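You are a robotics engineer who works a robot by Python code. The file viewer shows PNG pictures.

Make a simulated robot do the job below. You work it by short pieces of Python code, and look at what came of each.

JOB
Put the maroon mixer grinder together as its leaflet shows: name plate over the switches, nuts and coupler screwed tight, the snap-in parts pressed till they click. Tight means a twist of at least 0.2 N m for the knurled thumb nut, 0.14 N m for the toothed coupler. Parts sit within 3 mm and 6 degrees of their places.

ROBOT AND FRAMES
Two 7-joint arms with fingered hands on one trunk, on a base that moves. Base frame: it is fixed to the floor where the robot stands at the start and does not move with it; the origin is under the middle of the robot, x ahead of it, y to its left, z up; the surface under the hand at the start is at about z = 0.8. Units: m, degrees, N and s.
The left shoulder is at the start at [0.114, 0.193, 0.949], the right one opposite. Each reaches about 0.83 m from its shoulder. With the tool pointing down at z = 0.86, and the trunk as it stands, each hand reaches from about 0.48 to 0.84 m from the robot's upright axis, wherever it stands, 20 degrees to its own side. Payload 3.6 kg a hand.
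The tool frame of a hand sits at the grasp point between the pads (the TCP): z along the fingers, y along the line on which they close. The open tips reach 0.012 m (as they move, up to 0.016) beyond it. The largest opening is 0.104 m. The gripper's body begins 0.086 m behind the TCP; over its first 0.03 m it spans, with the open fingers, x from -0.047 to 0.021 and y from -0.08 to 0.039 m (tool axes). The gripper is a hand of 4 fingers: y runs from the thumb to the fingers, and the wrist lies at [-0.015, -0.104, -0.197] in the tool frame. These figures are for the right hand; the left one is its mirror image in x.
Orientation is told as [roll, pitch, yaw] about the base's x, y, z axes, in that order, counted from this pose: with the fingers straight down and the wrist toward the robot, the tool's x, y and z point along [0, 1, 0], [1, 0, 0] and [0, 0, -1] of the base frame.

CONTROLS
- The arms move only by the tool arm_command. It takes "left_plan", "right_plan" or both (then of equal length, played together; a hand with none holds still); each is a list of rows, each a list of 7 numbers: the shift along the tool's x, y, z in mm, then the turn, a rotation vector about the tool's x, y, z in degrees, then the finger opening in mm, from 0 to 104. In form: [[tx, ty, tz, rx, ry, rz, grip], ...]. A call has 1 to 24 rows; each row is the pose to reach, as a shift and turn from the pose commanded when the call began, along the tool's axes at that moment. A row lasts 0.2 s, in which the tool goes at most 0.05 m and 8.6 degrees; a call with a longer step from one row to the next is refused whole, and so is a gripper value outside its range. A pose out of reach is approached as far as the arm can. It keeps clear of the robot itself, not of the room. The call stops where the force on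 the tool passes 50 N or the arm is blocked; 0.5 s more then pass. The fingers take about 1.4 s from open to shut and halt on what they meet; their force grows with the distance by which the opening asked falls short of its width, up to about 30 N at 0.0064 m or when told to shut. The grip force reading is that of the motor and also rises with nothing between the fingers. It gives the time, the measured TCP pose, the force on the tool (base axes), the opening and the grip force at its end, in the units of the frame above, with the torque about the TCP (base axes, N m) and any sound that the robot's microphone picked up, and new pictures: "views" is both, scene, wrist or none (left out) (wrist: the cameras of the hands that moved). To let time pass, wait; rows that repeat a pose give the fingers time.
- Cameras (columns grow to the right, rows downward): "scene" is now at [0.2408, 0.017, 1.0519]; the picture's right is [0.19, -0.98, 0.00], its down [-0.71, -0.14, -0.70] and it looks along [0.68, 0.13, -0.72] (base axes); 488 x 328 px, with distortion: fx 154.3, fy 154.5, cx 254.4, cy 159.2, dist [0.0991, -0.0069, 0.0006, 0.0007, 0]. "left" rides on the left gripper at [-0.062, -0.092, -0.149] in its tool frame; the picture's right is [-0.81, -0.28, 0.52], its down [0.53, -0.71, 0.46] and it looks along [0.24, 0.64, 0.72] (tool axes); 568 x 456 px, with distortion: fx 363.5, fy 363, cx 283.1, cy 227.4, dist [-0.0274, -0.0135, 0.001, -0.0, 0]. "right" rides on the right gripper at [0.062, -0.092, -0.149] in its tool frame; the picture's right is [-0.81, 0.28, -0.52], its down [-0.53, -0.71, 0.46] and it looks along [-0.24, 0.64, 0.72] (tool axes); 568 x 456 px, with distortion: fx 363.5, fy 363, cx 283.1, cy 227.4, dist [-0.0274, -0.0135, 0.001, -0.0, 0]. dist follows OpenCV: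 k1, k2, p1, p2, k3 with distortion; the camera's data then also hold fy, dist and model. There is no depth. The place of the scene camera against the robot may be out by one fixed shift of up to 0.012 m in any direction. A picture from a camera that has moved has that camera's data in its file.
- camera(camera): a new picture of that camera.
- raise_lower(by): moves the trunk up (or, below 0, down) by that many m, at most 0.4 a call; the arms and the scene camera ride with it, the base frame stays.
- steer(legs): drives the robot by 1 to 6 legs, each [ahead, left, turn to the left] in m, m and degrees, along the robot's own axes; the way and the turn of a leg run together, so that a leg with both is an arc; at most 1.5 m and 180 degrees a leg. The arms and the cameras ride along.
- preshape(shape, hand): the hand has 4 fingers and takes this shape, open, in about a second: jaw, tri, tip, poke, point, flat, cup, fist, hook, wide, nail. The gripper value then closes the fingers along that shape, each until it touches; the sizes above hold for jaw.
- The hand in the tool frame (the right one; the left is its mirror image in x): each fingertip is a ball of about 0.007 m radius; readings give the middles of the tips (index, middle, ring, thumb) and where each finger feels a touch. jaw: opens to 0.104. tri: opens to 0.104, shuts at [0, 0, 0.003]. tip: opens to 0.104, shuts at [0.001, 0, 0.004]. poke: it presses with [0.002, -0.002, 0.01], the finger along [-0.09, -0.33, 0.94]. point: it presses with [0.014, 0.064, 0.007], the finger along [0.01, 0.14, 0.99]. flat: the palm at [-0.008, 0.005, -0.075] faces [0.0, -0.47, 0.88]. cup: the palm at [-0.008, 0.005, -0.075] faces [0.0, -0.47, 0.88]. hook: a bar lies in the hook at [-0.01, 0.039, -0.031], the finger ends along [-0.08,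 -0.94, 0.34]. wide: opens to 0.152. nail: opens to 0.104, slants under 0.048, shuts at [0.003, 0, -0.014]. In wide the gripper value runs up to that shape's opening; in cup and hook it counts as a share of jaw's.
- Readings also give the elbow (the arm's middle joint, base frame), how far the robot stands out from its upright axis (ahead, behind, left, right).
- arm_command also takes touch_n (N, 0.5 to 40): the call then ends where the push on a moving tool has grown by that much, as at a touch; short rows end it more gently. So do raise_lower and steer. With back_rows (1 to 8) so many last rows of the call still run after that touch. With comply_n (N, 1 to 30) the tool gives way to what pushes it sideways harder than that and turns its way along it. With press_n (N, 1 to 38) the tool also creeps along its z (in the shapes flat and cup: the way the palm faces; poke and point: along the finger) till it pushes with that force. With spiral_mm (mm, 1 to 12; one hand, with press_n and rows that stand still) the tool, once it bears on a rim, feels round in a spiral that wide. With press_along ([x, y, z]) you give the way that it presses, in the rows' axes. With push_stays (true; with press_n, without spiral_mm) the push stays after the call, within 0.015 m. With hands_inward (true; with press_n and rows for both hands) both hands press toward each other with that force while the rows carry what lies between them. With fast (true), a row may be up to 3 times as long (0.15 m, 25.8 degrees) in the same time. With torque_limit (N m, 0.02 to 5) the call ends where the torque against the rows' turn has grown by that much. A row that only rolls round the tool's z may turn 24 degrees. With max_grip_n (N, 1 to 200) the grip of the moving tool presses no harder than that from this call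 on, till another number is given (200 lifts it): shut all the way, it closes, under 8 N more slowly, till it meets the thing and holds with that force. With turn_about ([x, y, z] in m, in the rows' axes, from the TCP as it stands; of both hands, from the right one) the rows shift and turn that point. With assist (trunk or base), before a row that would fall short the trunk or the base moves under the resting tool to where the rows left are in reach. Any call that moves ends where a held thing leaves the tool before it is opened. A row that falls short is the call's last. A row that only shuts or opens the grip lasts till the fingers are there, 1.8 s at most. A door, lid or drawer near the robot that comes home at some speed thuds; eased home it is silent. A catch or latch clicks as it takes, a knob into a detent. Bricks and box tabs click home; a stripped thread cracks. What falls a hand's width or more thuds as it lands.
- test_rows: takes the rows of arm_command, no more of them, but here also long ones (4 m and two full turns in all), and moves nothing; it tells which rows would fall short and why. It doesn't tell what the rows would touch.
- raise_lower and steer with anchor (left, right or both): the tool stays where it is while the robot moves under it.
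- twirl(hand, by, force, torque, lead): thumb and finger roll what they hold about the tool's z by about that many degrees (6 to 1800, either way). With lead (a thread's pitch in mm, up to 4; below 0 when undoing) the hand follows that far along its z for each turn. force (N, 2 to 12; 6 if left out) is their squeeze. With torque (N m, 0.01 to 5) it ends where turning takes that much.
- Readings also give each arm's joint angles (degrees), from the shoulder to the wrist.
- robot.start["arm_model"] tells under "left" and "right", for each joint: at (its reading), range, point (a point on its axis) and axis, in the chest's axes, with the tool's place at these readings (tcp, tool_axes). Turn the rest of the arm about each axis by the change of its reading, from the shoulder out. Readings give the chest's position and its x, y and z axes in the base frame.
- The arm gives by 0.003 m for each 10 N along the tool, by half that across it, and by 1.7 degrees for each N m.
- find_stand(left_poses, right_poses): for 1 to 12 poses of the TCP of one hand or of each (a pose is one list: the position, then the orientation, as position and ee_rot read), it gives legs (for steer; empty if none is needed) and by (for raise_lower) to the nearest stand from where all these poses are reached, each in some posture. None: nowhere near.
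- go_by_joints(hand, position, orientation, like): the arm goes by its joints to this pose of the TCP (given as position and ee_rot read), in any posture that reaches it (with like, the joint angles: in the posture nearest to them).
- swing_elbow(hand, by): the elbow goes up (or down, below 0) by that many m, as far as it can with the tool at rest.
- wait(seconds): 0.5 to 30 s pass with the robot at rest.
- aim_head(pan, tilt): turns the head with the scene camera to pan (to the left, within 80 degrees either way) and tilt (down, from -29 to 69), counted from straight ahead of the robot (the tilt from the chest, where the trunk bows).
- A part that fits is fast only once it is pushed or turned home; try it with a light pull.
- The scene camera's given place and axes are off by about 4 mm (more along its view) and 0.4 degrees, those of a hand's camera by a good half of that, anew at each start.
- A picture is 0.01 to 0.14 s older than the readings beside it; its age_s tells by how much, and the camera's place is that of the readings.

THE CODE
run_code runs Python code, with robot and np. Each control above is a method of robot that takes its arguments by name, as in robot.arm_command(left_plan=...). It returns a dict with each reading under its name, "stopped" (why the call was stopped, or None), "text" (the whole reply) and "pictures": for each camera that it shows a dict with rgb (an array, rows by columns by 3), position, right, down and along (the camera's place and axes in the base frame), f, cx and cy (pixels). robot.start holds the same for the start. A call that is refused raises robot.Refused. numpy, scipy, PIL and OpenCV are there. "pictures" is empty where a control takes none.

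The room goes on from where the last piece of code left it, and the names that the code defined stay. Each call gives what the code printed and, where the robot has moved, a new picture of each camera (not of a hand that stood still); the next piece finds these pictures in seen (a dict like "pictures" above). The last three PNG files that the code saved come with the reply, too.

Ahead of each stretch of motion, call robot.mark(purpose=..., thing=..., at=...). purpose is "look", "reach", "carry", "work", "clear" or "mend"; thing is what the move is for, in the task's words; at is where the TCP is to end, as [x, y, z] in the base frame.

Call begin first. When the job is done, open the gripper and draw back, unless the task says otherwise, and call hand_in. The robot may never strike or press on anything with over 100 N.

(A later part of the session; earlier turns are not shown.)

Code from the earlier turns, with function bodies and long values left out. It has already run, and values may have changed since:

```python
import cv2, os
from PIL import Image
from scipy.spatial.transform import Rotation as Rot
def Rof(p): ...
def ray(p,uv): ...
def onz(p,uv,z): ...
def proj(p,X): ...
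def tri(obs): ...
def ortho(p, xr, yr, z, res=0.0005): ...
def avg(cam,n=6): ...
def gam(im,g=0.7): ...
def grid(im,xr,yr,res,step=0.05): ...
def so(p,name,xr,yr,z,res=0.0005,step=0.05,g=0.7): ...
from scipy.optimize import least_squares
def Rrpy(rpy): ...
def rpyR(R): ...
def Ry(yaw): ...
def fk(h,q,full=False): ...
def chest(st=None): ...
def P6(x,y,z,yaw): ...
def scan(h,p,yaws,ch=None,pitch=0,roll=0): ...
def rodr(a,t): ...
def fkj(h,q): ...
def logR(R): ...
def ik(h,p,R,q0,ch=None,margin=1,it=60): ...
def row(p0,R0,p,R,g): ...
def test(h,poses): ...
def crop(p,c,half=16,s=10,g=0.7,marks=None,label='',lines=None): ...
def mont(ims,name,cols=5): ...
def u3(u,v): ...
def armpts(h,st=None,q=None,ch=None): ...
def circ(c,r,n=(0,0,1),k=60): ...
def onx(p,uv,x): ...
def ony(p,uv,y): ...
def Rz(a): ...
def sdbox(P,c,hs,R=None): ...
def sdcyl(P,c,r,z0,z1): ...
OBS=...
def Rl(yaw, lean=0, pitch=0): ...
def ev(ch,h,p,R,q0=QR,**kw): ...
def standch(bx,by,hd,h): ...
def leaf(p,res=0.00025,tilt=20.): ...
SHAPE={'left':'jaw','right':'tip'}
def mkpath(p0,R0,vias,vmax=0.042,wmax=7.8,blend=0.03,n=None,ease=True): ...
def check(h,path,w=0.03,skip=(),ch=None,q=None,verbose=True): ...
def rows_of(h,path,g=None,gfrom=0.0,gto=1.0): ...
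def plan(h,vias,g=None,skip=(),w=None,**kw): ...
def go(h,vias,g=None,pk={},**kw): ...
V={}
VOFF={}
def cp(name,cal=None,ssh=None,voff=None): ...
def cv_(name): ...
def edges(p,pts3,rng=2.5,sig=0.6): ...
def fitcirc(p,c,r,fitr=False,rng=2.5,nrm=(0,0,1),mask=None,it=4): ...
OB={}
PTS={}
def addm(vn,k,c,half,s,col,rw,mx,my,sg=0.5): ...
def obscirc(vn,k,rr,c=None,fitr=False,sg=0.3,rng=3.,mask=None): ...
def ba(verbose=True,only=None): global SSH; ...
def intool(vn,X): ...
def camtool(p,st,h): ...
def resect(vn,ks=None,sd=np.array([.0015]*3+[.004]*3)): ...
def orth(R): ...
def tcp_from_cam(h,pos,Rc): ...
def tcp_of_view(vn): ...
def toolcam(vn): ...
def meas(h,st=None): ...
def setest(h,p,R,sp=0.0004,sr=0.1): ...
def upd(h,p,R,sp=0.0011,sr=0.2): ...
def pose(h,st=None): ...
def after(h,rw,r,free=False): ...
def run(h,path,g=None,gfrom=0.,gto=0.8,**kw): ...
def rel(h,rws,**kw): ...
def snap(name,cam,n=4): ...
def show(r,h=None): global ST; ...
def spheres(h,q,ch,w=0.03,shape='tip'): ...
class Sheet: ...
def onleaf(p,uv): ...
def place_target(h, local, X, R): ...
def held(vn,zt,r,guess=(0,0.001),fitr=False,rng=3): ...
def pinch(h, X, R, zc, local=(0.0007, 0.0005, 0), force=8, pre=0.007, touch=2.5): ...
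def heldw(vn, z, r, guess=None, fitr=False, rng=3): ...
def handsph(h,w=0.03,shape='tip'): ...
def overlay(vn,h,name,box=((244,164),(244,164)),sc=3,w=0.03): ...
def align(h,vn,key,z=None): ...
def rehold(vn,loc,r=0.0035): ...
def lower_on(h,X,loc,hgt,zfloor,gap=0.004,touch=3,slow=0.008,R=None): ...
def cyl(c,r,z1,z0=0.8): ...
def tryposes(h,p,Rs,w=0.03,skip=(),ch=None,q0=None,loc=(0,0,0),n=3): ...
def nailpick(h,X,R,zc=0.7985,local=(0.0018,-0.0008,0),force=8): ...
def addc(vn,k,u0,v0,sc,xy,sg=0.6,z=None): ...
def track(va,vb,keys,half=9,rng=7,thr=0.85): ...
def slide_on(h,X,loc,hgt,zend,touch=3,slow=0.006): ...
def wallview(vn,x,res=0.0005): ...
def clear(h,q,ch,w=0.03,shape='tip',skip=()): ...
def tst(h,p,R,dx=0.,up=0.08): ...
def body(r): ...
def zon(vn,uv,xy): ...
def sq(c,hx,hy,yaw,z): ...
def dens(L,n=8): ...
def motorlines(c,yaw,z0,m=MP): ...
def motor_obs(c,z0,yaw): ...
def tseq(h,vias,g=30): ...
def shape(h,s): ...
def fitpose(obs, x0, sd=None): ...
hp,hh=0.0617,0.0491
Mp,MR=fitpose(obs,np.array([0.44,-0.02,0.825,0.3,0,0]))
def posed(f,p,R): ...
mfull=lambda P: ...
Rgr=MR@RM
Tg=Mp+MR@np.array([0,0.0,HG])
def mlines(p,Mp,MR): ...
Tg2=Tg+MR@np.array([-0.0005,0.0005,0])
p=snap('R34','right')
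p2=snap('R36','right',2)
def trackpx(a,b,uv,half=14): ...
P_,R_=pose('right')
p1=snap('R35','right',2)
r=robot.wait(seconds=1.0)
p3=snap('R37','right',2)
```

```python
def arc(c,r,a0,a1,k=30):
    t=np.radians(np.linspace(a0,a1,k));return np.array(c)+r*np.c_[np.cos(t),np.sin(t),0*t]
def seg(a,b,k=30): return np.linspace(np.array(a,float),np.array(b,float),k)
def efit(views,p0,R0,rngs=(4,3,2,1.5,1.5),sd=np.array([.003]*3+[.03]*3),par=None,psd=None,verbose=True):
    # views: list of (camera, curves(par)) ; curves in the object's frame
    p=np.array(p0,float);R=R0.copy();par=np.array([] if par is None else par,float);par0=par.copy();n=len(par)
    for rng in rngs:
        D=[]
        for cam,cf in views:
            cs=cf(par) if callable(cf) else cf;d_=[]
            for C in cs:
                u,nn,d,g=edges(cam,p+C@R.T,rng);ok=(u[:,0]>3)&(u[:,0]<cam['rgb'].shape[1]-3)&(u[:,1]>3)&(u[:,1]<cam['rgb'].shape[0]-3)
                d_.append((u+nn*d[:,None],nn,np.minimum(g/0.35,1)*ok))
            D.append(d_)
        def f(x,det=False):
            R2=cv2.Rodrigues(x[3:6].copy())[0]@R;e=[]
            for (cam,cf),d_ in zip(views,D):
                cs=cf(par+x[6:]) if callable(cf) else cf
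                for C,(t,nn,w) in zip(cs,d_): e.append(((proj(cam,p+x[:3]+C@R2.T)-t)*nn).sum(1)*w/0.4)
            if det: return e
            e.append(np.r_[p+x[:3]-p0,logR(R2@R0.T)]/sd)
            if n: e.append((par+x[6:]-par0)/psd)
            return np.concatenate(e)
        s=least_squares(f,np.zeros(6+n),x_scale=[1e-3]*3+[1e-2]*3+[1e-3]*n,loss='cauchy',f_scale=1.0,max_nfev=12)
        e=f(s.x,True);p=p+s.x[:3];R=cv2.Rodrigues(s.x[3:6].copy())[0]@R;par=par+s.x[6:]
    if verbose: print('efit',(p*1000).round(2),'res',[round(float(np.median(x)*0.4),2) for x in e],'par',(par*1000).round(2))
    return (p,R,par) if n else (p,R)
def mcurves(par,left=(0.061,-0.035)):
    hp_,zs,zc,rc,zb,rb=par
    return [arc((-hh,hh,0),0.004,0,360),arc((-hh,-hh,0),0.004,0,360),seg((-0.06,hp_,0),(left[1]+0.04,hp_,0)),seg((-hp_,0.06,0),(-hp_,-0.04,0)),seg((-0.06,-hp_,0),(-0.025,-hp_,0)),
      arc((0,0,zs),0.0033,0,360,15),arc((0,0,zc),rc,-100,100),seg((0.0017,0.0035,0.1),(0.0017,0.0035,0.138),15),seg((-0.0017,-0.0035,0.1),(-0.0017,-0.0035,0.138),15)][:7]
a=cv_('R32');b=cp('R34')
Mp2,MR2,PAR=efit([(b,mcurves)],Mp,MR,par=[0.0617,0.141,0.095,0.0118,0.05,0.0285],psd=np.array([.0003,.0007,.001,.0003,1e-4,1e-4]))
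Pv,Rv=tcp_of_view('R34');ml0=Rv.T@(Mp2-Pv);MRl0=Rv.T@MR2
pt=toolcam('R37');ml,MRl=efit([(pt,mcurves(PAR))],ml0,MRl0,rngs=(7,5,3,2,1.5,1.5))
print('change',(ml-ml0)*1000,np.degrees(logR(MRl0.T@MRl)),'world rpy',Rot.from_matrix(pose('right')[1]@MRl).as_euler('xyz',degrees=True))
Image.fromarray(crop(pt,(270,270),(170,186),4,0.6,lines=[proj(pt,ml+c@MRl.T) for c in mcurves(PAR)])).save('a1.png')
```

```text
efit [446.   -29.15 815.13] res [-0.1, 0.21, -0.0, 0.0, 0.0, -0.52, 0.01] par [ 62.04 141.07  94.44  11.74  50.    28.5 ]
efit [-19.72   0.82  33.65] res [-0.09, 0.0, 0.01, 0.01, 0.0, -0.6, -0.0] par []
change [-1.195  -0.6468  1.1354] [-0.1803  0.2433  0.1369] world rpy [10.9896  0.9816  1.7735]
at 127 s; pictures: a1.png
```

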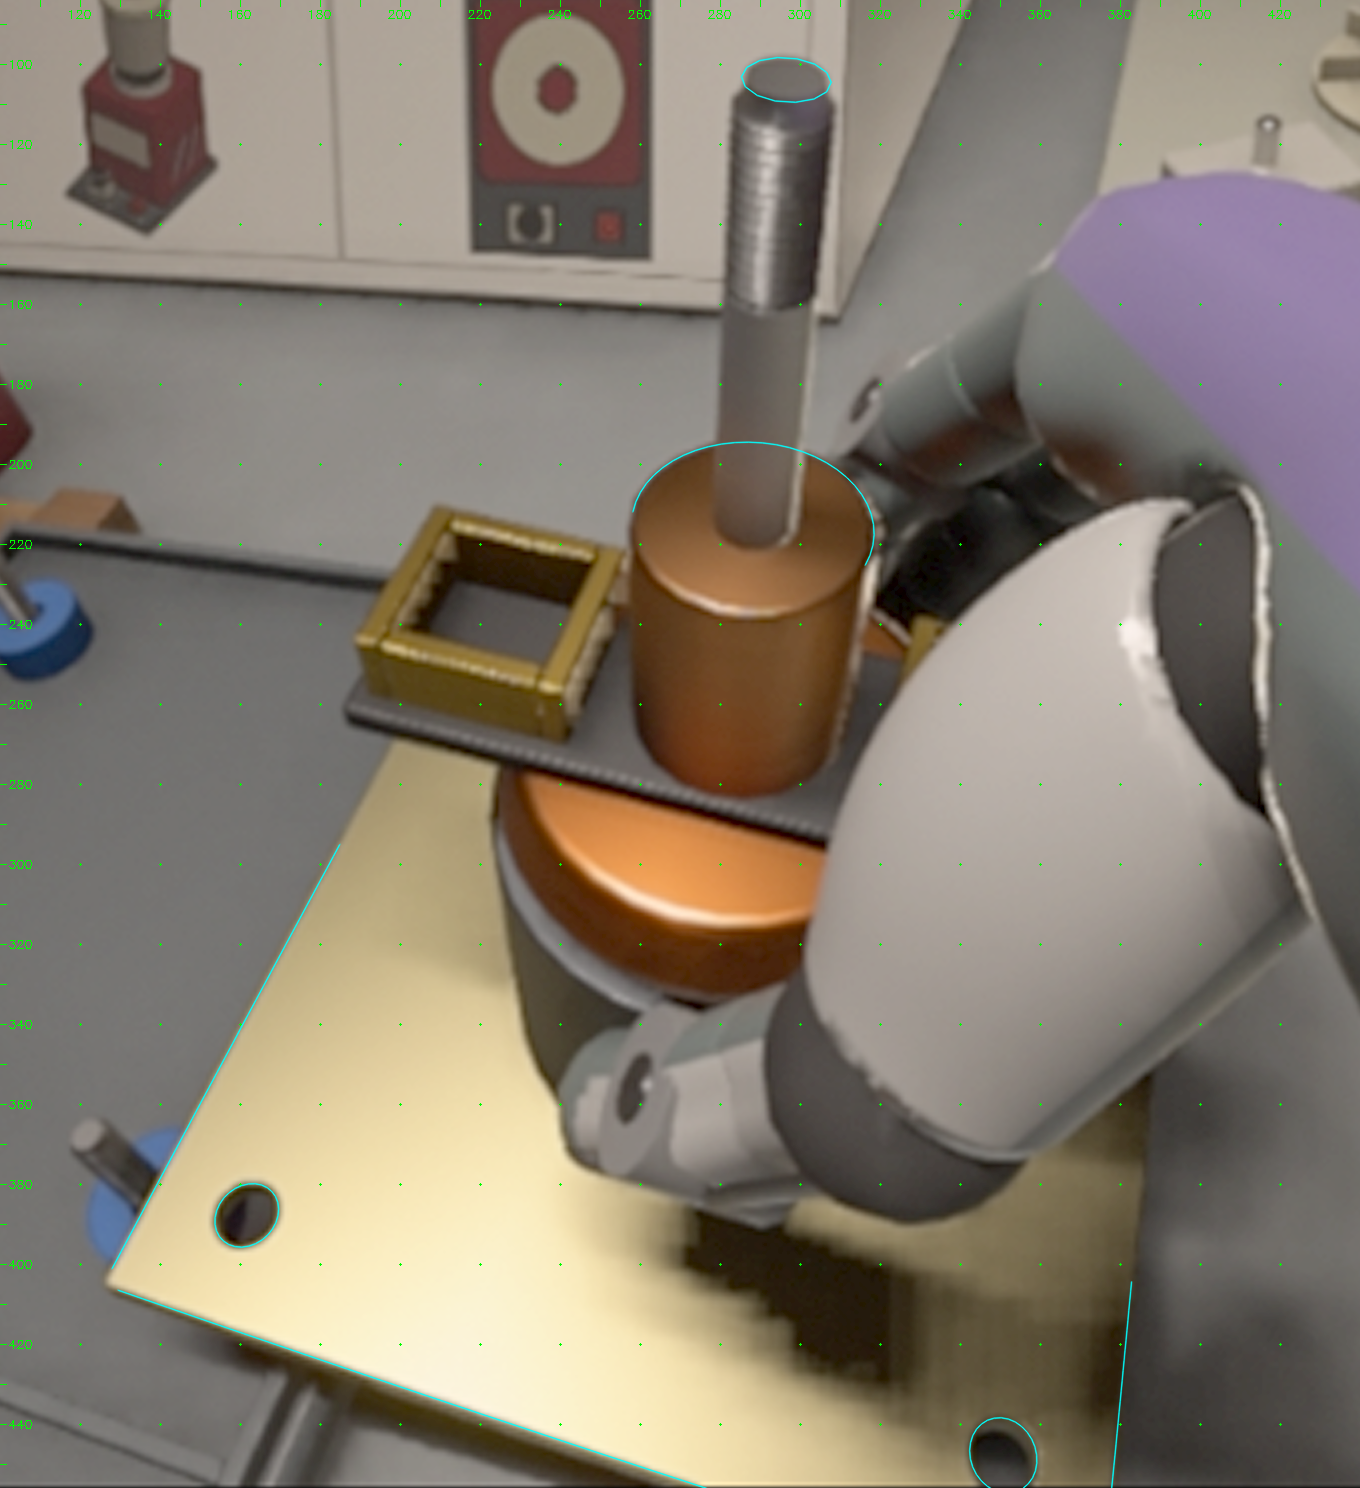

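```python
for k,uv in dict(tFL=(78.6,238.4),tNR=(96.3,375.3),lfR=(231,157.6)).items(): OB[('R33',k)]=(np.array(uv),0.5)
sh=Sheet([('R33',k,PTS[k]) for k in('tFL','tNR','lfR','lfC','lfBL','fan','coup','nD')],half=12,sc=8,cols=8,g=0.6)
```

```text
at 127 s; pictures: a1.png
```

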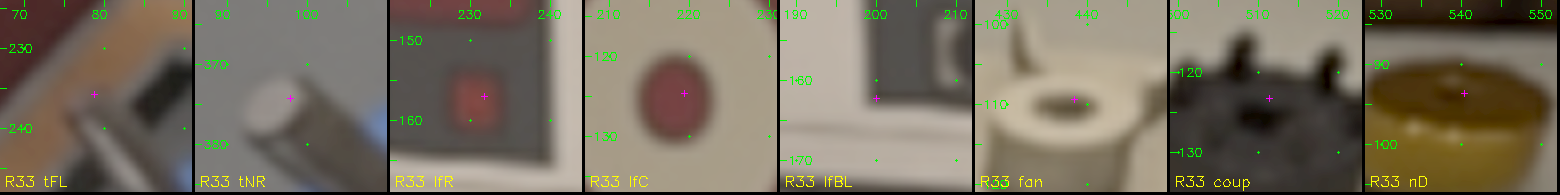

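```python
sh.pick([(84,107,.7),(273,106,.4),(476,102),(674,99,.3),(868,101),(1066,107,.4),(1258,115,.5),(1453,92,.8)])
ba(only=['R32','R33']) if False else ba(verbose=False)
print(VOFF['R32']*1000,VOFF['R33']*1000,{k:PTS[k] for k in('tFL','tNL','tNR','tFR','coup','fan')})
def mc32(par):
    hp_,zs,zc,rc,zb,rb=par
    return [arc((-hh,hh,0),0.004,0,360),arc((hh,hh,0),0.004,0,360),seg((hp_,0.055,0),(hp_,0.0,0)),seg((-0.05,-hp_,0),(-0.005,-hp_,0)),arc((0,0,zs),0.003,-170,-10,15),arc((0,0,zc),rc,-60,20)]
def mcurves(par):
    hp_,zs,zc,rc,zb,rb=par
    return [arc((-hh,hh,0),0.004,0,360),arc((-hh,-hh,0),0.004,0,360),seg((-0.06,hp_,0),(0.005,hp_,0)),seg((-hp_,0.06,0),(-hp_,-0.04,0)),seg((-0.06,-hp_,0),(-0.035,-hp_,0)),
      arc((0,0,zs),0.003,-90,90,15),arc((0,0,zc),rc,-90,90)]
Mp2,MR2,PAR=efit([(cv_('R32'),mc32),(cv_('R33'),mcurves)],Mp,MR,par=[0.0617,0.141,0.095,0.0118,0.05,0.0285],psd=np.array([.0003,.002,.002,.0003,1e-4,1e-4]))
print(Rot.from_matrix(MR2).as_euler('xyz',degrees=True),Mp2+np.array([[-hp,-hp,0],[hp,-hp,0]])@MR2.T)
Mp3,MR3=efit([(cv_('R33'),mcurves(PAR))],Mp2,MR2);print('single view',Rot.from_matrix(MR3).as_euler('xyz',degrees=True))
ml,MRl=efit([(pt,mcurves(PAR))],ml,MRl)
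print('world rpy',Rot.from_matrix(pose('right')[1]@MRl).as_euler('xyz',degrees=True))
```

```text
[ 0.4014  0.0806 -0.3076  0.3755 -1.0802  0.1998] [ 0.3658 -0.5393  0.0766 -0.3162 -0.8683 -0.8835] {'tFL': array([0.4952, 0.1379, 0.8442]), 'tNL': array([0.397 , 0.1378, 0.8443]), 'tNR': array([0.3972, 0.0396, 0.8443]), 'tFR': array([0.4954, 0.0398, 0.8443]), 'coup': array([ 0.7362, -0.2173,  0.82  ]), 'fan': array([ 0.7628, -0.1458,  0.8202])}
efit [445.23 -29.23 816.68] res [0.0, -0.61, 0.1, 0.0, -0.08, -0.31, -0.25, 0.09, 0.0, 0.0, 0.0, 0.01, 0.1] par [ 61.82 141.4   94.86  11.59  50.    28.5 ]
[11.3643 -0.2256  1.3999] [[ 0.3851 -0.0912  0.8043]
 [ 0.5084 -0.0882  0.8048]]
efit [445.26 -29.17 816.61] res [-0.2, 0.0, 0.0, 0.05, 0.0, -0.12, 0.19] par []
single view [11.337  -0.1772  1.4398]
efit [-19.39   0.58  32.82] res [-0.1, 0.0, -0.0, 0.1, 0.0, -0.08, 0.01] par []
world rpy [11.1017  0.2948  1.5717]
at 127 s; pictures: none, as the robot has not moved
```

```python
BC=np.mean([PTS[k] for k in('tFR','tFL','tNL','tNR')],0);e=PTS['tFR']-PTS['tNR']+PTS['tFL']-PTS['tNL'];BY=np.degrees(np.arctan2(e[1],e[0]))
def tool_for(pw,Rw,ml,MRl):
    R=Rw@MRl.T;return np.array(pw)-R@ml,R
robot.mark(purpose='carry',thing='motor',at=[BC[0],BC[1],0.862])
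P_,R_=pose('right');mw=P_+R_@ml;print(mw)
Rm=Rz(BY);half=cv2.Rodrigues(logR(R_@MRl)*0.5)[0]
vias=[tool_for((mw[0],mw[1]-0.002,0.858),half,ml,MRl),tool_for((mw[0],mw[1]+0.015,0.866),Rm,ml,MRl),tool_for((BC[0],BC[1]-0.01,0.866),Rm,ml,MRl),tool_for((BC[0],BC[1],0.860),Rm,ml,MRl)]
path=plan('right',vias,skip=('motor',),w=0.05,vmax=0.016,wmax=4,blend=0.015)
print(np.array([p_+R@ml for p_,R in path]))
r=run('right',path)
p=snap('R38','right');l=snap('L5','left');s=snap('S14','scene')
pt=toolcam('R38');ml,MRl=efit([(pt,mcurves(PAR))],ml,MRl)
P_,R_=pose('right');print(P_+R_@ml,Rot.from_matrix(R_@MRl).as_euler('xyz',degrees=True))
sh=Sheet([('R38',k,PTS[k]) for k in('tFL','tNL','tNR','lfR','lfC','lfBL','kF','kG','rNL','p1FL','fan')]+[('L5',k,PTS[k]) for k in('tFL','tNL','kA','kB','kC','lfC','lfR','lfBL','lfTL')],half=12,sc=8,cols=8,g=0.6)
```

```text
[ 0.4439 -0.0327  0.8308]
check right 12 rows; unreach [] clear [(0.046, 'table', 'row0', 's13'), (0.116, 'housing', 'row11', 's0'), (0.13, 'b1', 'row0', 's14')] q [ 106.   22.  -94.  123. -151.   74.  -61.]
every row is in reach
[[ 0.4439 -0.0332  0.8381]
 [ 0.4439 -0.0335  0.8521]
 [ 0.444  -0.0271  0.8611]
 [ 0.444  -0.0151  0.8653]
 [ 0.4443 -0.0006  0.866 ]
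 [ 0.4447  0.0143  0.866 ]
 [ 0.445   0.0292  0.866 ]
 [ 0.4454  0.0442  0.866 ]
 [ 0.4457  0.0591  0.866 ]
 [ 0.4461  0.0739  0.8654]
 [ 0.4462  0.0842  0.8623]
 [ 0.4462  0.0888  0.86  ]]
t 129.8 right [0.4457, 0.0865, 0.8979] [30.1, -0.3, -0.1] F [-0.5, -0.2, -12.2] T [0.04, 0.04, -0.02] w 0.0429 gf 29.9 q [105, 22, -93, 123, -151, 74, -62] el [ 0.37 -0.31  1.07]
  >> right_touch: [[0.0058, 0.0275, 0.0039], [-0.0107, 0.029, 0.0052], [-0.0237, 0.0222, 0.0029], [-0.0009, -0.0277, 0.0032]]
   est [0.4454 0.0882 0.898 ] [30.15 -0.5  -0.22]
efit [-18.91   0.72  33.58] res [0.0, 0.21, 0.0, 0.1, 0.0, -0.0, 0.0] par []
[0.4464 0.088  0.8596] [1.309  0.2146 0.826 ]
at 130 s; pictures: scene, right, a1.png
```

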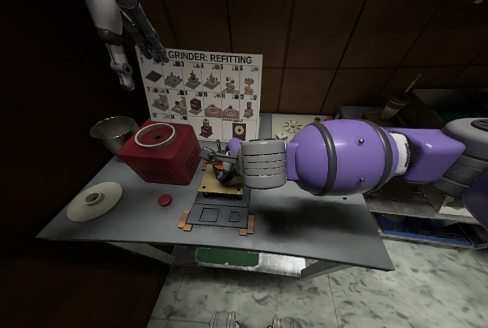

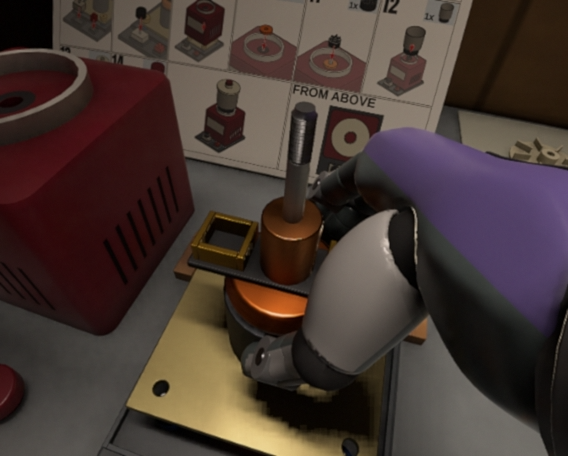

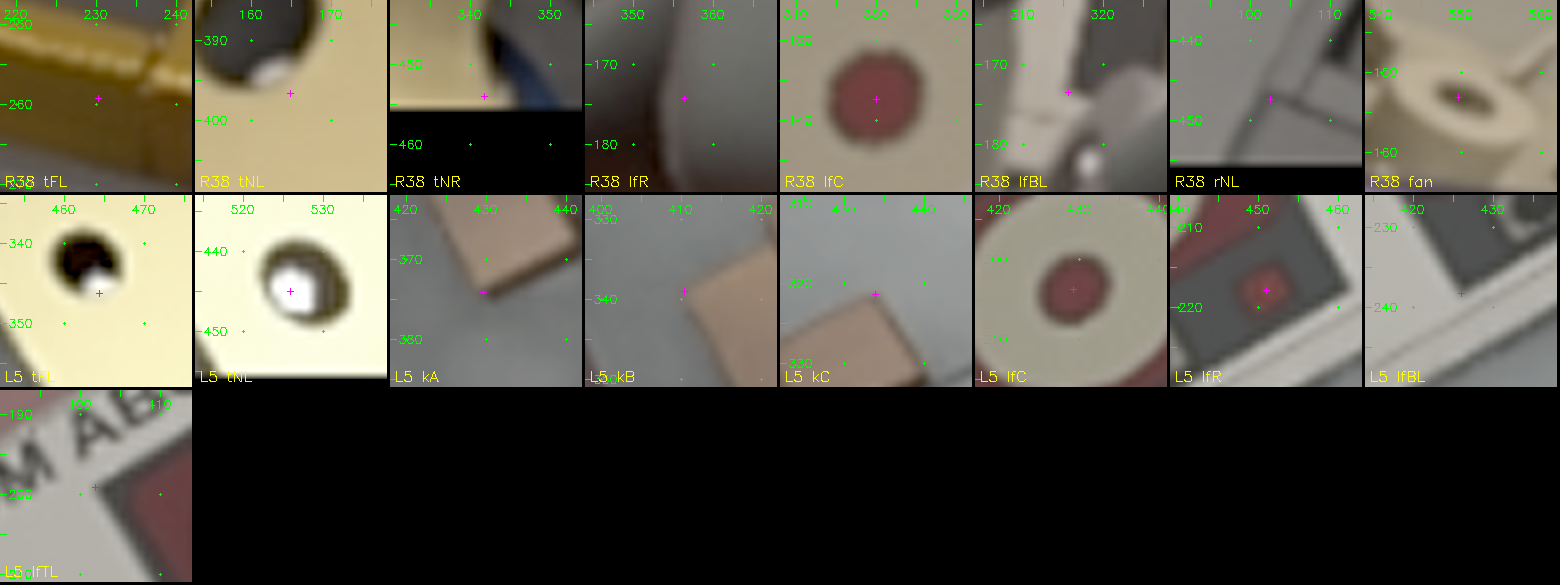

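```python
sh.pick([(876,96,.3),(1272,96,.6),(1466,100,.4),(486,285,.6),(689,288,.6),(876,293,.6),(1075,290,.3),(1264,291),(1462,294),(96,487)])
l4=cp('L4')
for k,u in(('tFL',(464.4,345.6)),('tNL',(525.7,444.7))):
    OB[('L5',k)]=(np.array(u),0.3);print(k,trackpx(V['L4'],V['L5'],(429,373),8))
OB[('R38','tNL')]=(np.array([163.8,396.3]),0.9)
ba(only=['R38','L5']) if False else ba(verbose=False)
print(VOFF['R38']*1000,VOFF['L5']*1000)
def mcL(par):
    hp_=par[0];return [arc((-hh,hh,0),0.004,0,360),arc((hh,hh,0),0.004,0,360),seg((-0.06,hp_,0),(0.06,hp_,0)),seg((hp_,0.06,0),(hp_,0.02,0))]
def motorfix(vr,vl):
    P_,R_=tcp_of_view(vr);l=cv_(vl)
    mw,mR=efit([(cv_(vr),mcurves(PAR)),(l,mcL(PAR))],P_+R_@ml,R_@MRl)
    BC=np.mean([PTS[k] for k in('tFR','tFL','tNL','tNR')],0);e=PTS['tFR']-PTS['tNR']+PTS['tFL']-PTS['tNL'];BY=np.degrees(np.arctan2(e[1],e[0]))
    print('motor',mw,Rot.from_matrix(mR).as_euler('xyz',degrees=True).round(2),'base',BC,BY)
    for k,s_ in(('tFL',(1,1)),('tNL',(-1,1))):
        hl=fitcirc(l,mw+mR@np.array([s_[0]*hh,s_[1]*hh,0]),0.004)[0];print(k,'hole-stud by left cam',((hl-onz(l,OB[('L5',k)][0],PTS[k][2]))*1000).round(2))
    return mw,mR,BC,BY
mw,mR,BC,BY=motorfix('R38','L5')
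```

```text
tFL (array([0.25, 0.5 ]), 0.99)
tNL (array([0.25, 0.5 ]), 0.99)
[ 0.243  -0.1991 -0.1562 -0.1051  0.5528  1.3351] [-0.3201  0.0532  0.3774  0.1525 -0.2065  0.1111]
efit [446.49  87.73 860.05] res [-0.0, 0.1, 0.11, 0.2, 0.0, 0.02, 0.0, 0.2, -0.29, 0.0, -0.35] par []
motor [0.4465 0.0877 0.8601] [ 1.31 -0.24  0.79] base [0.4462 0.0888 0.8443] 0.07538439261912042
tFL hole-stud by left cam [-1.06 -0.27 17.05]
tNL hole-stud by left cam [-0.22 -2.05 16.62]
at 130 s; pictures: none, as the robot has not moved
```

```python
for k in('tFL','tNL'): OB[('L5',k)]=(OB[('L5',k)][0]+[0.25,0.5],0.3)
def move_obj(h,pw,Rw,pt_,Rt_,**kw):
    # move so that an object now at (pw,Rw) ends at (pt_,Rt_)
    P_,R_=pose(h);dR=Rt_@Rw.T;return (np.array(pt_)+dR@(P_-pw),dR@R_)
setest('right',*tcp_of_view('R38'),0.0002,0.05)
tg=move_obj('right',mw,mR,(BC[0],BC[1],0.851),Rz(BY))
r=go('right',[tg],pk=dict(vmax=0.004,ease=False))
p=snap('R39','right');l=snap('L6','left')
track('R38','R39',['lfC','rNL','fan']);track('L5','L6',['kA','kB','kC','lfC','lfR','lfBL','lfTL'])
pt=toolcam('R39');ml,MRl=efit([(pt,mcurves(PAR))],ml,MRl)
mw,mR,BC,BY=motorfix('R39','L6')
a=cv_('R39');l=cv_('L6')
mont([crop(c,proj(c,PTS[k]),12,12,0.6,marks=proj(c,PTS[k]),label=k) for c,k in((a,'tNL'),(a,'tNR'),(l,'tFL'),(l,'tNL'))],'a1.png')
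```

```text
t 130.8 right [0.4446, 0.0901, 0.8889] [28.8, -0.3, -0.7] F [0.0, 1.3, -12.2] T [-0.04, 0.0, 0.01] w 0.0429 gf 29.7 q [105, 21, -94, 122, -151, 75, -62] el [ 0.37 -0.3   1.07]
  >> right_touch: [[0.0049, 0.0276, 0.0042], [-0.0105, 0.0289, 0.0054], [-0.0243, 0.0218, 0.0028], [-0.0007, -0.0276, 0.0031]]
   est [0.4454 0.0894 0.8888] [28.82 -0.22 -0.81]
tracked [('lfC', [1.2, 0.2], 0.99), ('fan', [0.5, 0.2], 0.99)]
off [-0.79  1.11  0.41] [-0.01 -0.01  0.01] res px 0.1
tracked [('kA', [0.0, -0.5], 1.0), ('kB', [0.0, -0.2], 0.99), ('kC', [0.0, -0.2], 1.0), ('lfC', [0.0, -0.2], 1.0), ('lfR', [0.0, -0.2], 1.0), ('lfBL', [0.0, -0.2], 1.0), ('lfTL', [0.0, -0.2], 1.0)]
off [-0.23  0.09  0.13] [0.01 0.02 0.01] res px 0.14
efit [-18.56   0.66  33.27] res [-0.01, 0.0, 0.01, 0.1, 0.0, 0.01, 0.0] par []
efit [445.46  90.26 851.41] res [-0.1, 0.05, -0.01, 0.11, 0.0, -0.0, 0.0, 0.09, -0.3, -0.01, -0.06] par []
motor [0.4455 0.0903 0.8514] [0.28 0.09 0.01] base [0.4462 0.0888 0.8443] 0.07538439261912042
tFL hole-stud by left cam [-0.82  1.02  7.24]
tNL hole-stud by left cam [-0.2   1.09  7.38]
at 131 s; pictures: scene, right, a1.png
```

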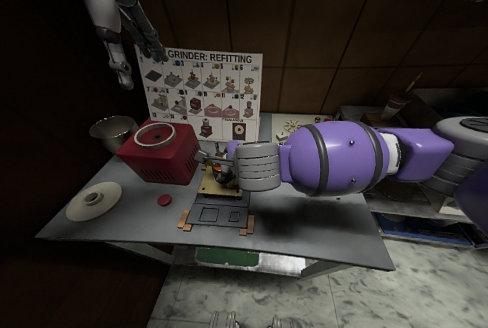

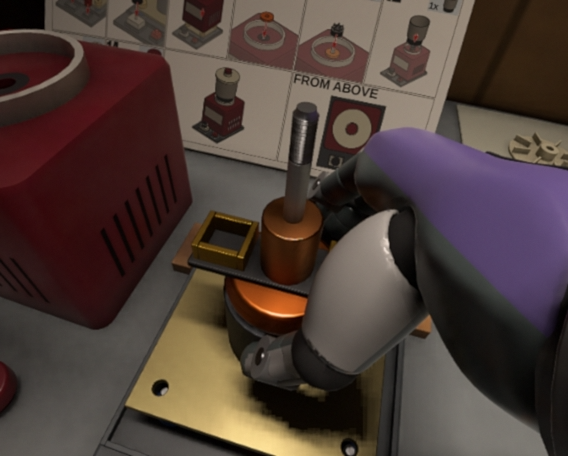

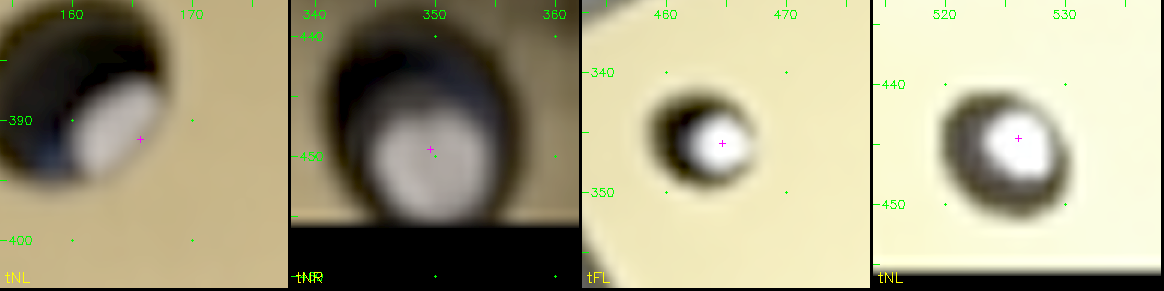

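```python
P_,R_=pose('right');d=np.array([0.0004,-0.0009,0])
path=[(P_+d-[0,0,z],R_) for z in(0.001,0.0025,0.004,0.0055,0.007,0.009,0.012,0.016,0.020,0.023,0.025,0.027,0.029)]
r=run('right',path,touch_n=5)
print(pose('right')[0]+pose('right')[1]@ml)
```

```text
STOP: stopped in row 13 (right hand): the force on the tool changed by as much as was asked; the commanded pose now lies on the row's line, as far along as the tool got
t 133.9 right [0.4456, 0.0889, 0.867] [28.8, -0.3, -0.6] F [-1.2, 0.6, -9.4] T [-0.03, -0.06, 0.09] w 0.0429 gf 30.4 q [102, 21, -96, 120, -155, 73, -61] el [ 0.36 -0.31  1.05]
  >> right_touch: [[0.0057, 0.0283, 0.0041], [-0.0086, 0.0282, 0.0047], [-0.0233, 0.0196, 0.001], [0.0007, -0.0295, 0.0027]]
   est [0.445  0.0898 0.867 ] [28.81 -0.25 -0.77]
[0.4458 0.0896 0.8289]
at 134 s; pictures: scene, right
```

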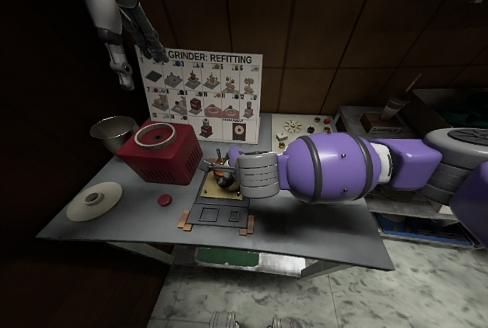

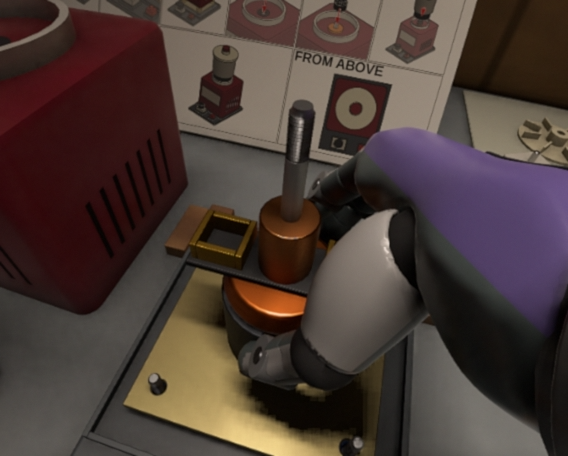

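```python
P_,R_=pose('right')
r=run('right',[(P_-[0,0,z],R_) for z in(0.0015,0.003,0.0045,0.0055)],touch_n=10)
p=snap('R40','right');pt=toolcam('R40');ml2,MRl2=efit([(pt,mcurves(PAR)[2:])],ml,MRl,rngs=(6,4,2,1.5))
P_,R_=pose('right');print(P_+R_@ml2,Rot.from_matrix(R_@MRl2).as_euler('xyz',degrees=True))
```

```text
t 134.8 right [0.4454, 0.088, 0.8663] [29.0, -0.5, -0.6] F [-0.1, 1.0, -0.4] T [-0.01, -0.02, 0.12] w 0.0429 gf 30.0 q [102, 21, -96, 120, -155, 73, -61] el [ 0.36 -0.31  1.05]
  >> right_touch: [[0.0055, 0.0283, 0.0042], [-0.009, 0.0277, 0.0041], [-0.0237, 0.0199, 0.0015], [0.0014, -0.0291, 0.0032]]
   !! pose off from the expected by [ 0.4 -1.8  4.8]
   est [0.4454 0.088  0.8662] [28.83 -0.28 -0.76]
efit [-17.6    0.31  33.49] res [0.0, 0.0, 0.0, 0.01, -0.01] par []
[0.4464 0.0892 0.8278] [-0.0645  0.9778 -0.2282]
at 135 s; pictures: scene
```

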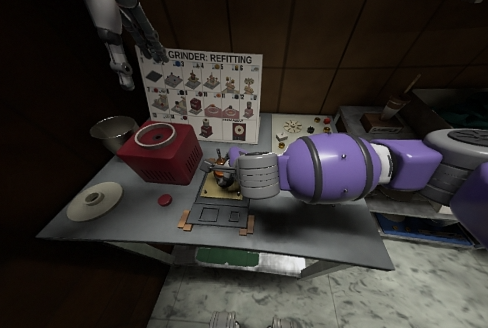

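```python
ZM=0.8275
OBS['motor']=posed(mfull,np.array([0.4463,0.089,ZM]),Rz(0))
P_,R_=pose('right');SHAPE['right']='tip'
for k in('nC','nD'):
    for yw in(-30,-15,0):
        print(k,yw,tseq('right',[(P_-R_[:,2]*0.12,R_),(PTS[k]+[0,0,0.08],Ry(yw)),(PTS[k],Ry(yw))]))
SHAPE['left']='tip'
for k in('nA','nB'):
    print(k);tryposes('left',PTS[k],[-60,-45,-30,-15,0],w=0.036,n=3)
SHAPE['right']='jaw';SHAPE['left']='jaw'
```

```text
nC -30 8 rows: every row is in reach
nC -15 8 rows: every row is in reach
nC 0 8 rows: every row is in reach
nD -30 9 rows: right hand would fall short: row 8, 9 (row 8: the arm is stretched; short by 0.036 m and 3.0 degrees; the last pose is in reach with the trunk moved by -0.2 m; with assist the robot looks for a place from which the rows are in reach)
nD -15 9 rows: right hand would fall short: row 8, 9 (row 8: the arm is stretched; short by 0.03 m and 2.0 degrees; the last pose is in reach with the trunk moved by -0.15 m; with assist the robot looks for a place from which the rows are in reach)
nD 0 9 rows: right hand would fall short: row 8, 9 (row 8: joint 7 at its end (1 is at the shoulder); short by 0.034 m and 2.0 degrees; the last pose is in reach with the trunk moved by -0.15 m; with assist the robot looks for a place from which the rows are in reach)
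nA
-60 err 0 0 [(0.003, 'motor', 18), (0.005, 'nA', 4), (0.021, 'sw', 0)] [ 97.   9. -71.  58.  75. -54. -19.]
-45 err 0 0 [(-0.001, 'motor', 19), (0.005, 'nA', 4), (0.015, 'sw', 0)] [ 96.  11. -74.  66.  60. -53.   7.]
-30 err 0 0 [(-0.004, 'motor', 19), (0.005, 'nA', 4), (0.009, 'sw', 0)] [ 96.  11. -77.  70.  47. -57.  32.]
-15 err 0 0 [(-0.003, 'motor', 18), (0.003, 'sw', 0), (0.005, 'nA', 4)] [ 97.   9. -79.  71.  38. -65.  52.]
0 err 0 0 [(-0.001, 'sw', 0), (0.003, 'motor', 18), (0.004, 'nA', 4)] [ 98.   5. -80.  69.  33. -73.  68.]
nB
-60 err 0 0 [(0.005, 'nB', 4), (0.013, 'knob', 0), (0.017, 'b2', 1)] [ 98.  -8. -76.  49.  67. -51.  -7.]
-45 err 0 0 [(0.005, 'nB', 4), (0.013, 'knob', 0), (0.022, 'b2', 1)] [ 98.  -7. -80.  56.  53. -53.  20.]
-30 err 0 0 [(0.005, 'nB', 4), (0.015, 'knob', 0), (0.029, 'b2', 1)] [ 98.  -9. -82.  58.  42. -59.  42.]
-15 err 0 0 [(0.004, 'nB', 4), (0.019, 'knob', 0), (0.034, 'wa', 0)] [ 99. -12. -84.  56.  36. -66.  60.]
0 err 0 0 [(0.004, 'nB', 4), (0.025, 'knob', 0), (0.028, 'wa', 0)] [100. -17. -85.  50.  33. -73.  74.]
at 135 s; pictures: scene
```

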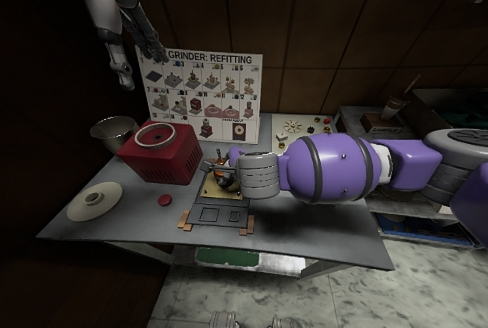

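```python
robot.mark(purpose='clear',thing='motor',at=[0.45,0.03,0.97])
r=rel('right',[[0,0,0,0,0,0,78]])
P_,R_=pose('right');setest('right',*meas('right'),0.001,0.2);P_,R_=pose('right')
robot.mark(purpose='reach',thing='knurled thumb nut',at=[0.743,-0.284,0.819])
path=plan('right',[(P_-R_[:,2]*0.085,R_),((0.50,-0.05,0.97),Rl(0,20)),((0.63,-0.19,0.93),Rl(-8,6))],g=78)
r=run('right',path)
r=shape('right','tip')
R1_=Ry(-10);T=PTS['nC']-R1_@np.array([0.0007,0.0005,0]);T[2]=0.85
path=plan('right',[(T+[-0.02,0.02,0.035],R1_),(T,R1_)],g=38,vmax=0.03)
r=run('right',path,g=38)
p=snap('R41','right');l=snap('L7','left')
c2,loc=heldw('R41',PTS['nC'][2],0.0124,PTS['nC'],rng=5)
mont([crop(p,proj(p,c2),(50,50),8,0.5,lines=[proj(p,circ(c2,0.0124))]),crop(l,(488,376),(80,80),5,0.6)],'a1.png')
```

```text
t 137.1 right [0.4453, 0.0876, 0.8667] [28.9, -0.5, -0.4] F [0.2, -0.2, -0.4] T [0.03, -0.01, 0.0] w 0.0773 gf 0.0 q [102, 21, -96, 120, -155, 73, -61] el [ 0.36 -0.31  1.05]
   est [0.4457 0.0882 0.866 ] [28.84 -0.32 -0.71]
check right 11 rows; unreach [] clear [(0.01, 'motor', 'row0', 's0'), (0.06, 'table', 'row0', 's13'), (0.089, 'b1', 'row10', 's4')] q [ 120.   44.  -94.   96. -122.   65. -110.]
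every row is in reach
t 139.8 right [0.6265, -0.1905, 0.9254] [5.9, 0.5, -8.4] F [-0.4, 0.3, 0.2] T [-0.01, 0.02, -0.02] w 0.0776 gf 0.0 q [118, 44, -92, 96, -123, 66, -110] el [ 0.32 -0.42  1.14]
   !! pose off from the expected by [-3.5 -0.5 -4.6]
   est [ 0.6265 -0.1905  0.9255] [ 5.93  0.36 -8.29]
t 140.7 right [0.6265, -0.191, 0.9253] [5.9, 0.4, -8.4] F [-0.2, -0.4, -0.1] T [-0.02, 0.01, 0.02] w 0.0926 gf 0.0 q [118, 44, -92, 96, -124, 66, -109] el [ 0.32 -0.42  1.14]
[[0.0005, 0.0573, 0.0012], [-0.0094, -0.0027, -0.0446], [-0.0252, -0.0074, -0.0501], [0.0001, -0.0597, 0.0022]]
check right 8 rows; unreach [] clear [(0.019, 'red', 'row7', 's0'), (0.023, 'nC', 'row7', 's0'), (0.04, 'side', 'row7', 's13')] q [ 111.   29.  -93.   48. -114.   48. -140.]
every row is in reach
t 143.5 right [0.744, -0.2838, 0.8486] [0.0, 0.0, -10.1] F [-0.8, 0.4, 0.5] T [-0.02, -0.01, 0.01] w 0.0346 gf 0.0 q [110, 29, -92, 47, -115, 48, -140] el [ 0.36 -0.35  1.1 ]
   est [ 0.7434 -0.2841  0.8492] [  0.     0.   -10.05]
world [ 0.7431 -0.284   0.819 ] in tool [-0.58 -0.58 30.32] r 12.40 e 0.29
at 143 s; pictures: scene, right, a1.png
```

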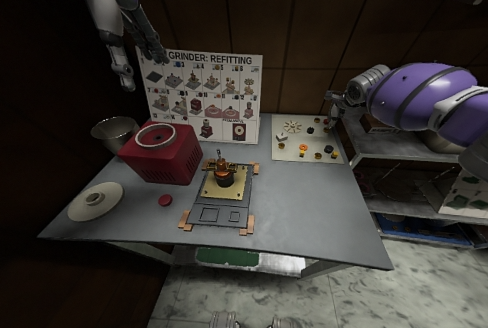

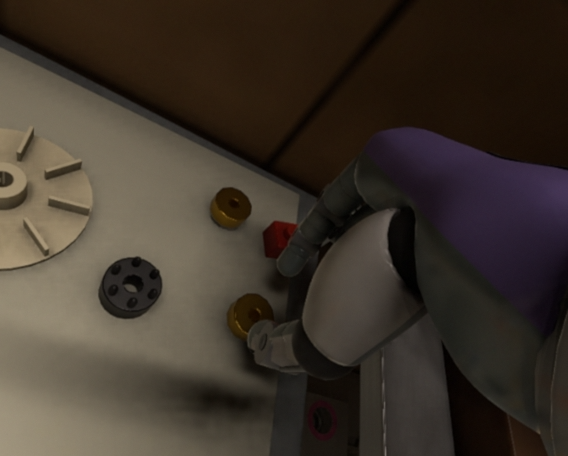

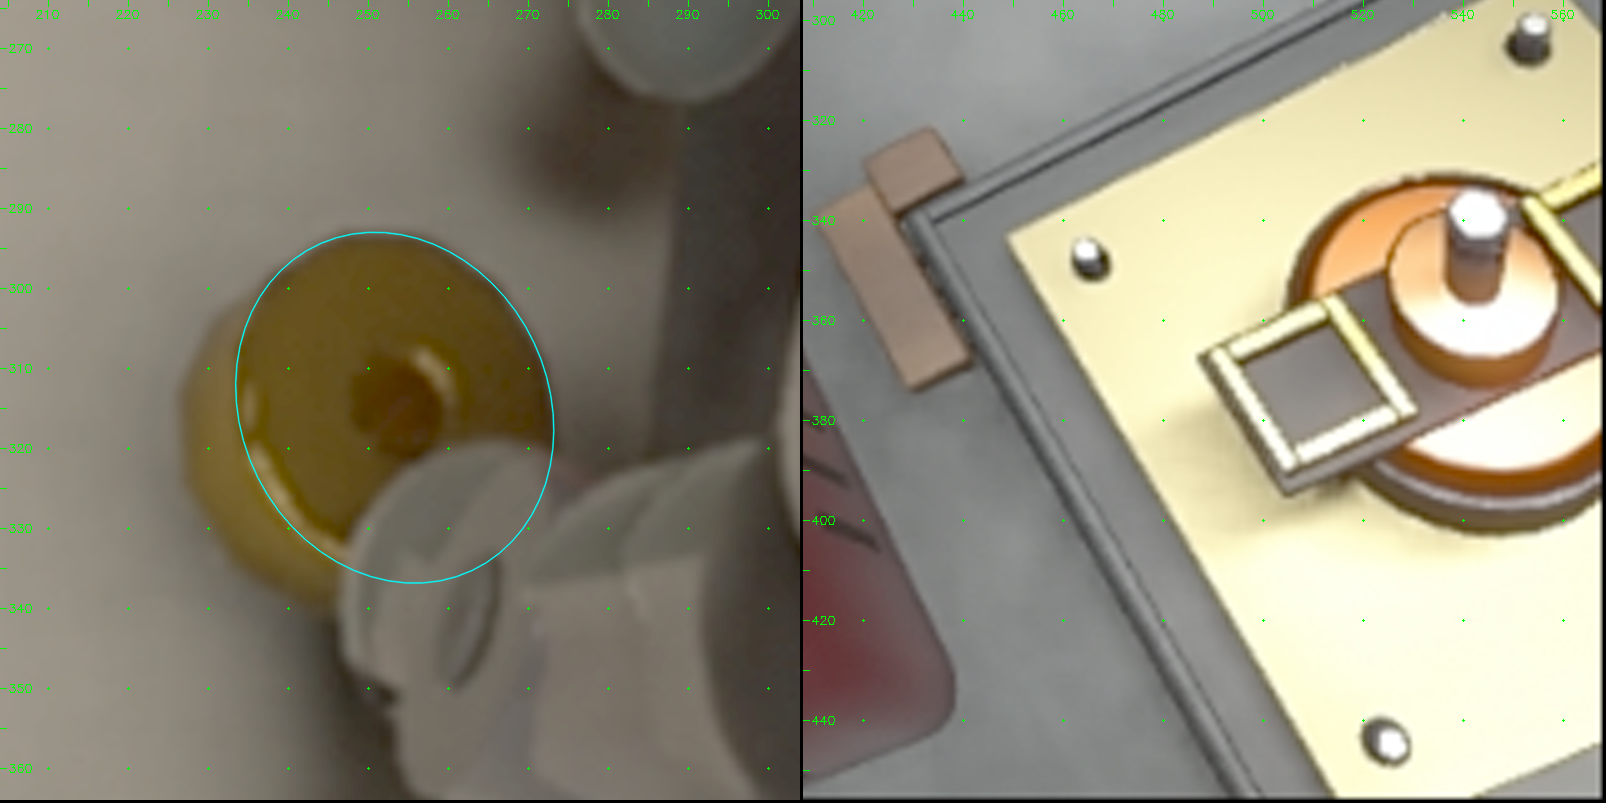

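```python
import inspect
names=['pose','meas','setest','mkpath','plan','check','run','go','rel','shape','body','show','tseq','tryposes','standch','snap','cp','cv_','toolcam','tcp_of_view','proj','onz','ray','tri','circ','crop','mont','so','fitcirc','heldw','rehold','obscirc','efit','fitpose','ba','resect','track','align','pinch','nailpick','lower_on','slide_on','tool_for','move_obj','trackpx','Ry','Rl']
from PIL import Image
Image.fromarray(np.clip(V['R41']['rgb'],0,255).astype('uint8')).resize((1136,912),Image.LANCZOS).save('r41.png')
Image.fromarray(np.clip(V['L7']['rgb'],0,255).astype('uint8')).resize((1136,912),Image.LANCZOS).save('l7.png')
s=snap('S15','scene')
Image.fromarray(np.clip(V['S15']['rgb'],0,255).astype('uint8')).resize((1464,984),Image.LANCZOS).save('s15.png')
```

```text
at 143 s; pictures: r41.png, l7.png, s15.png
```

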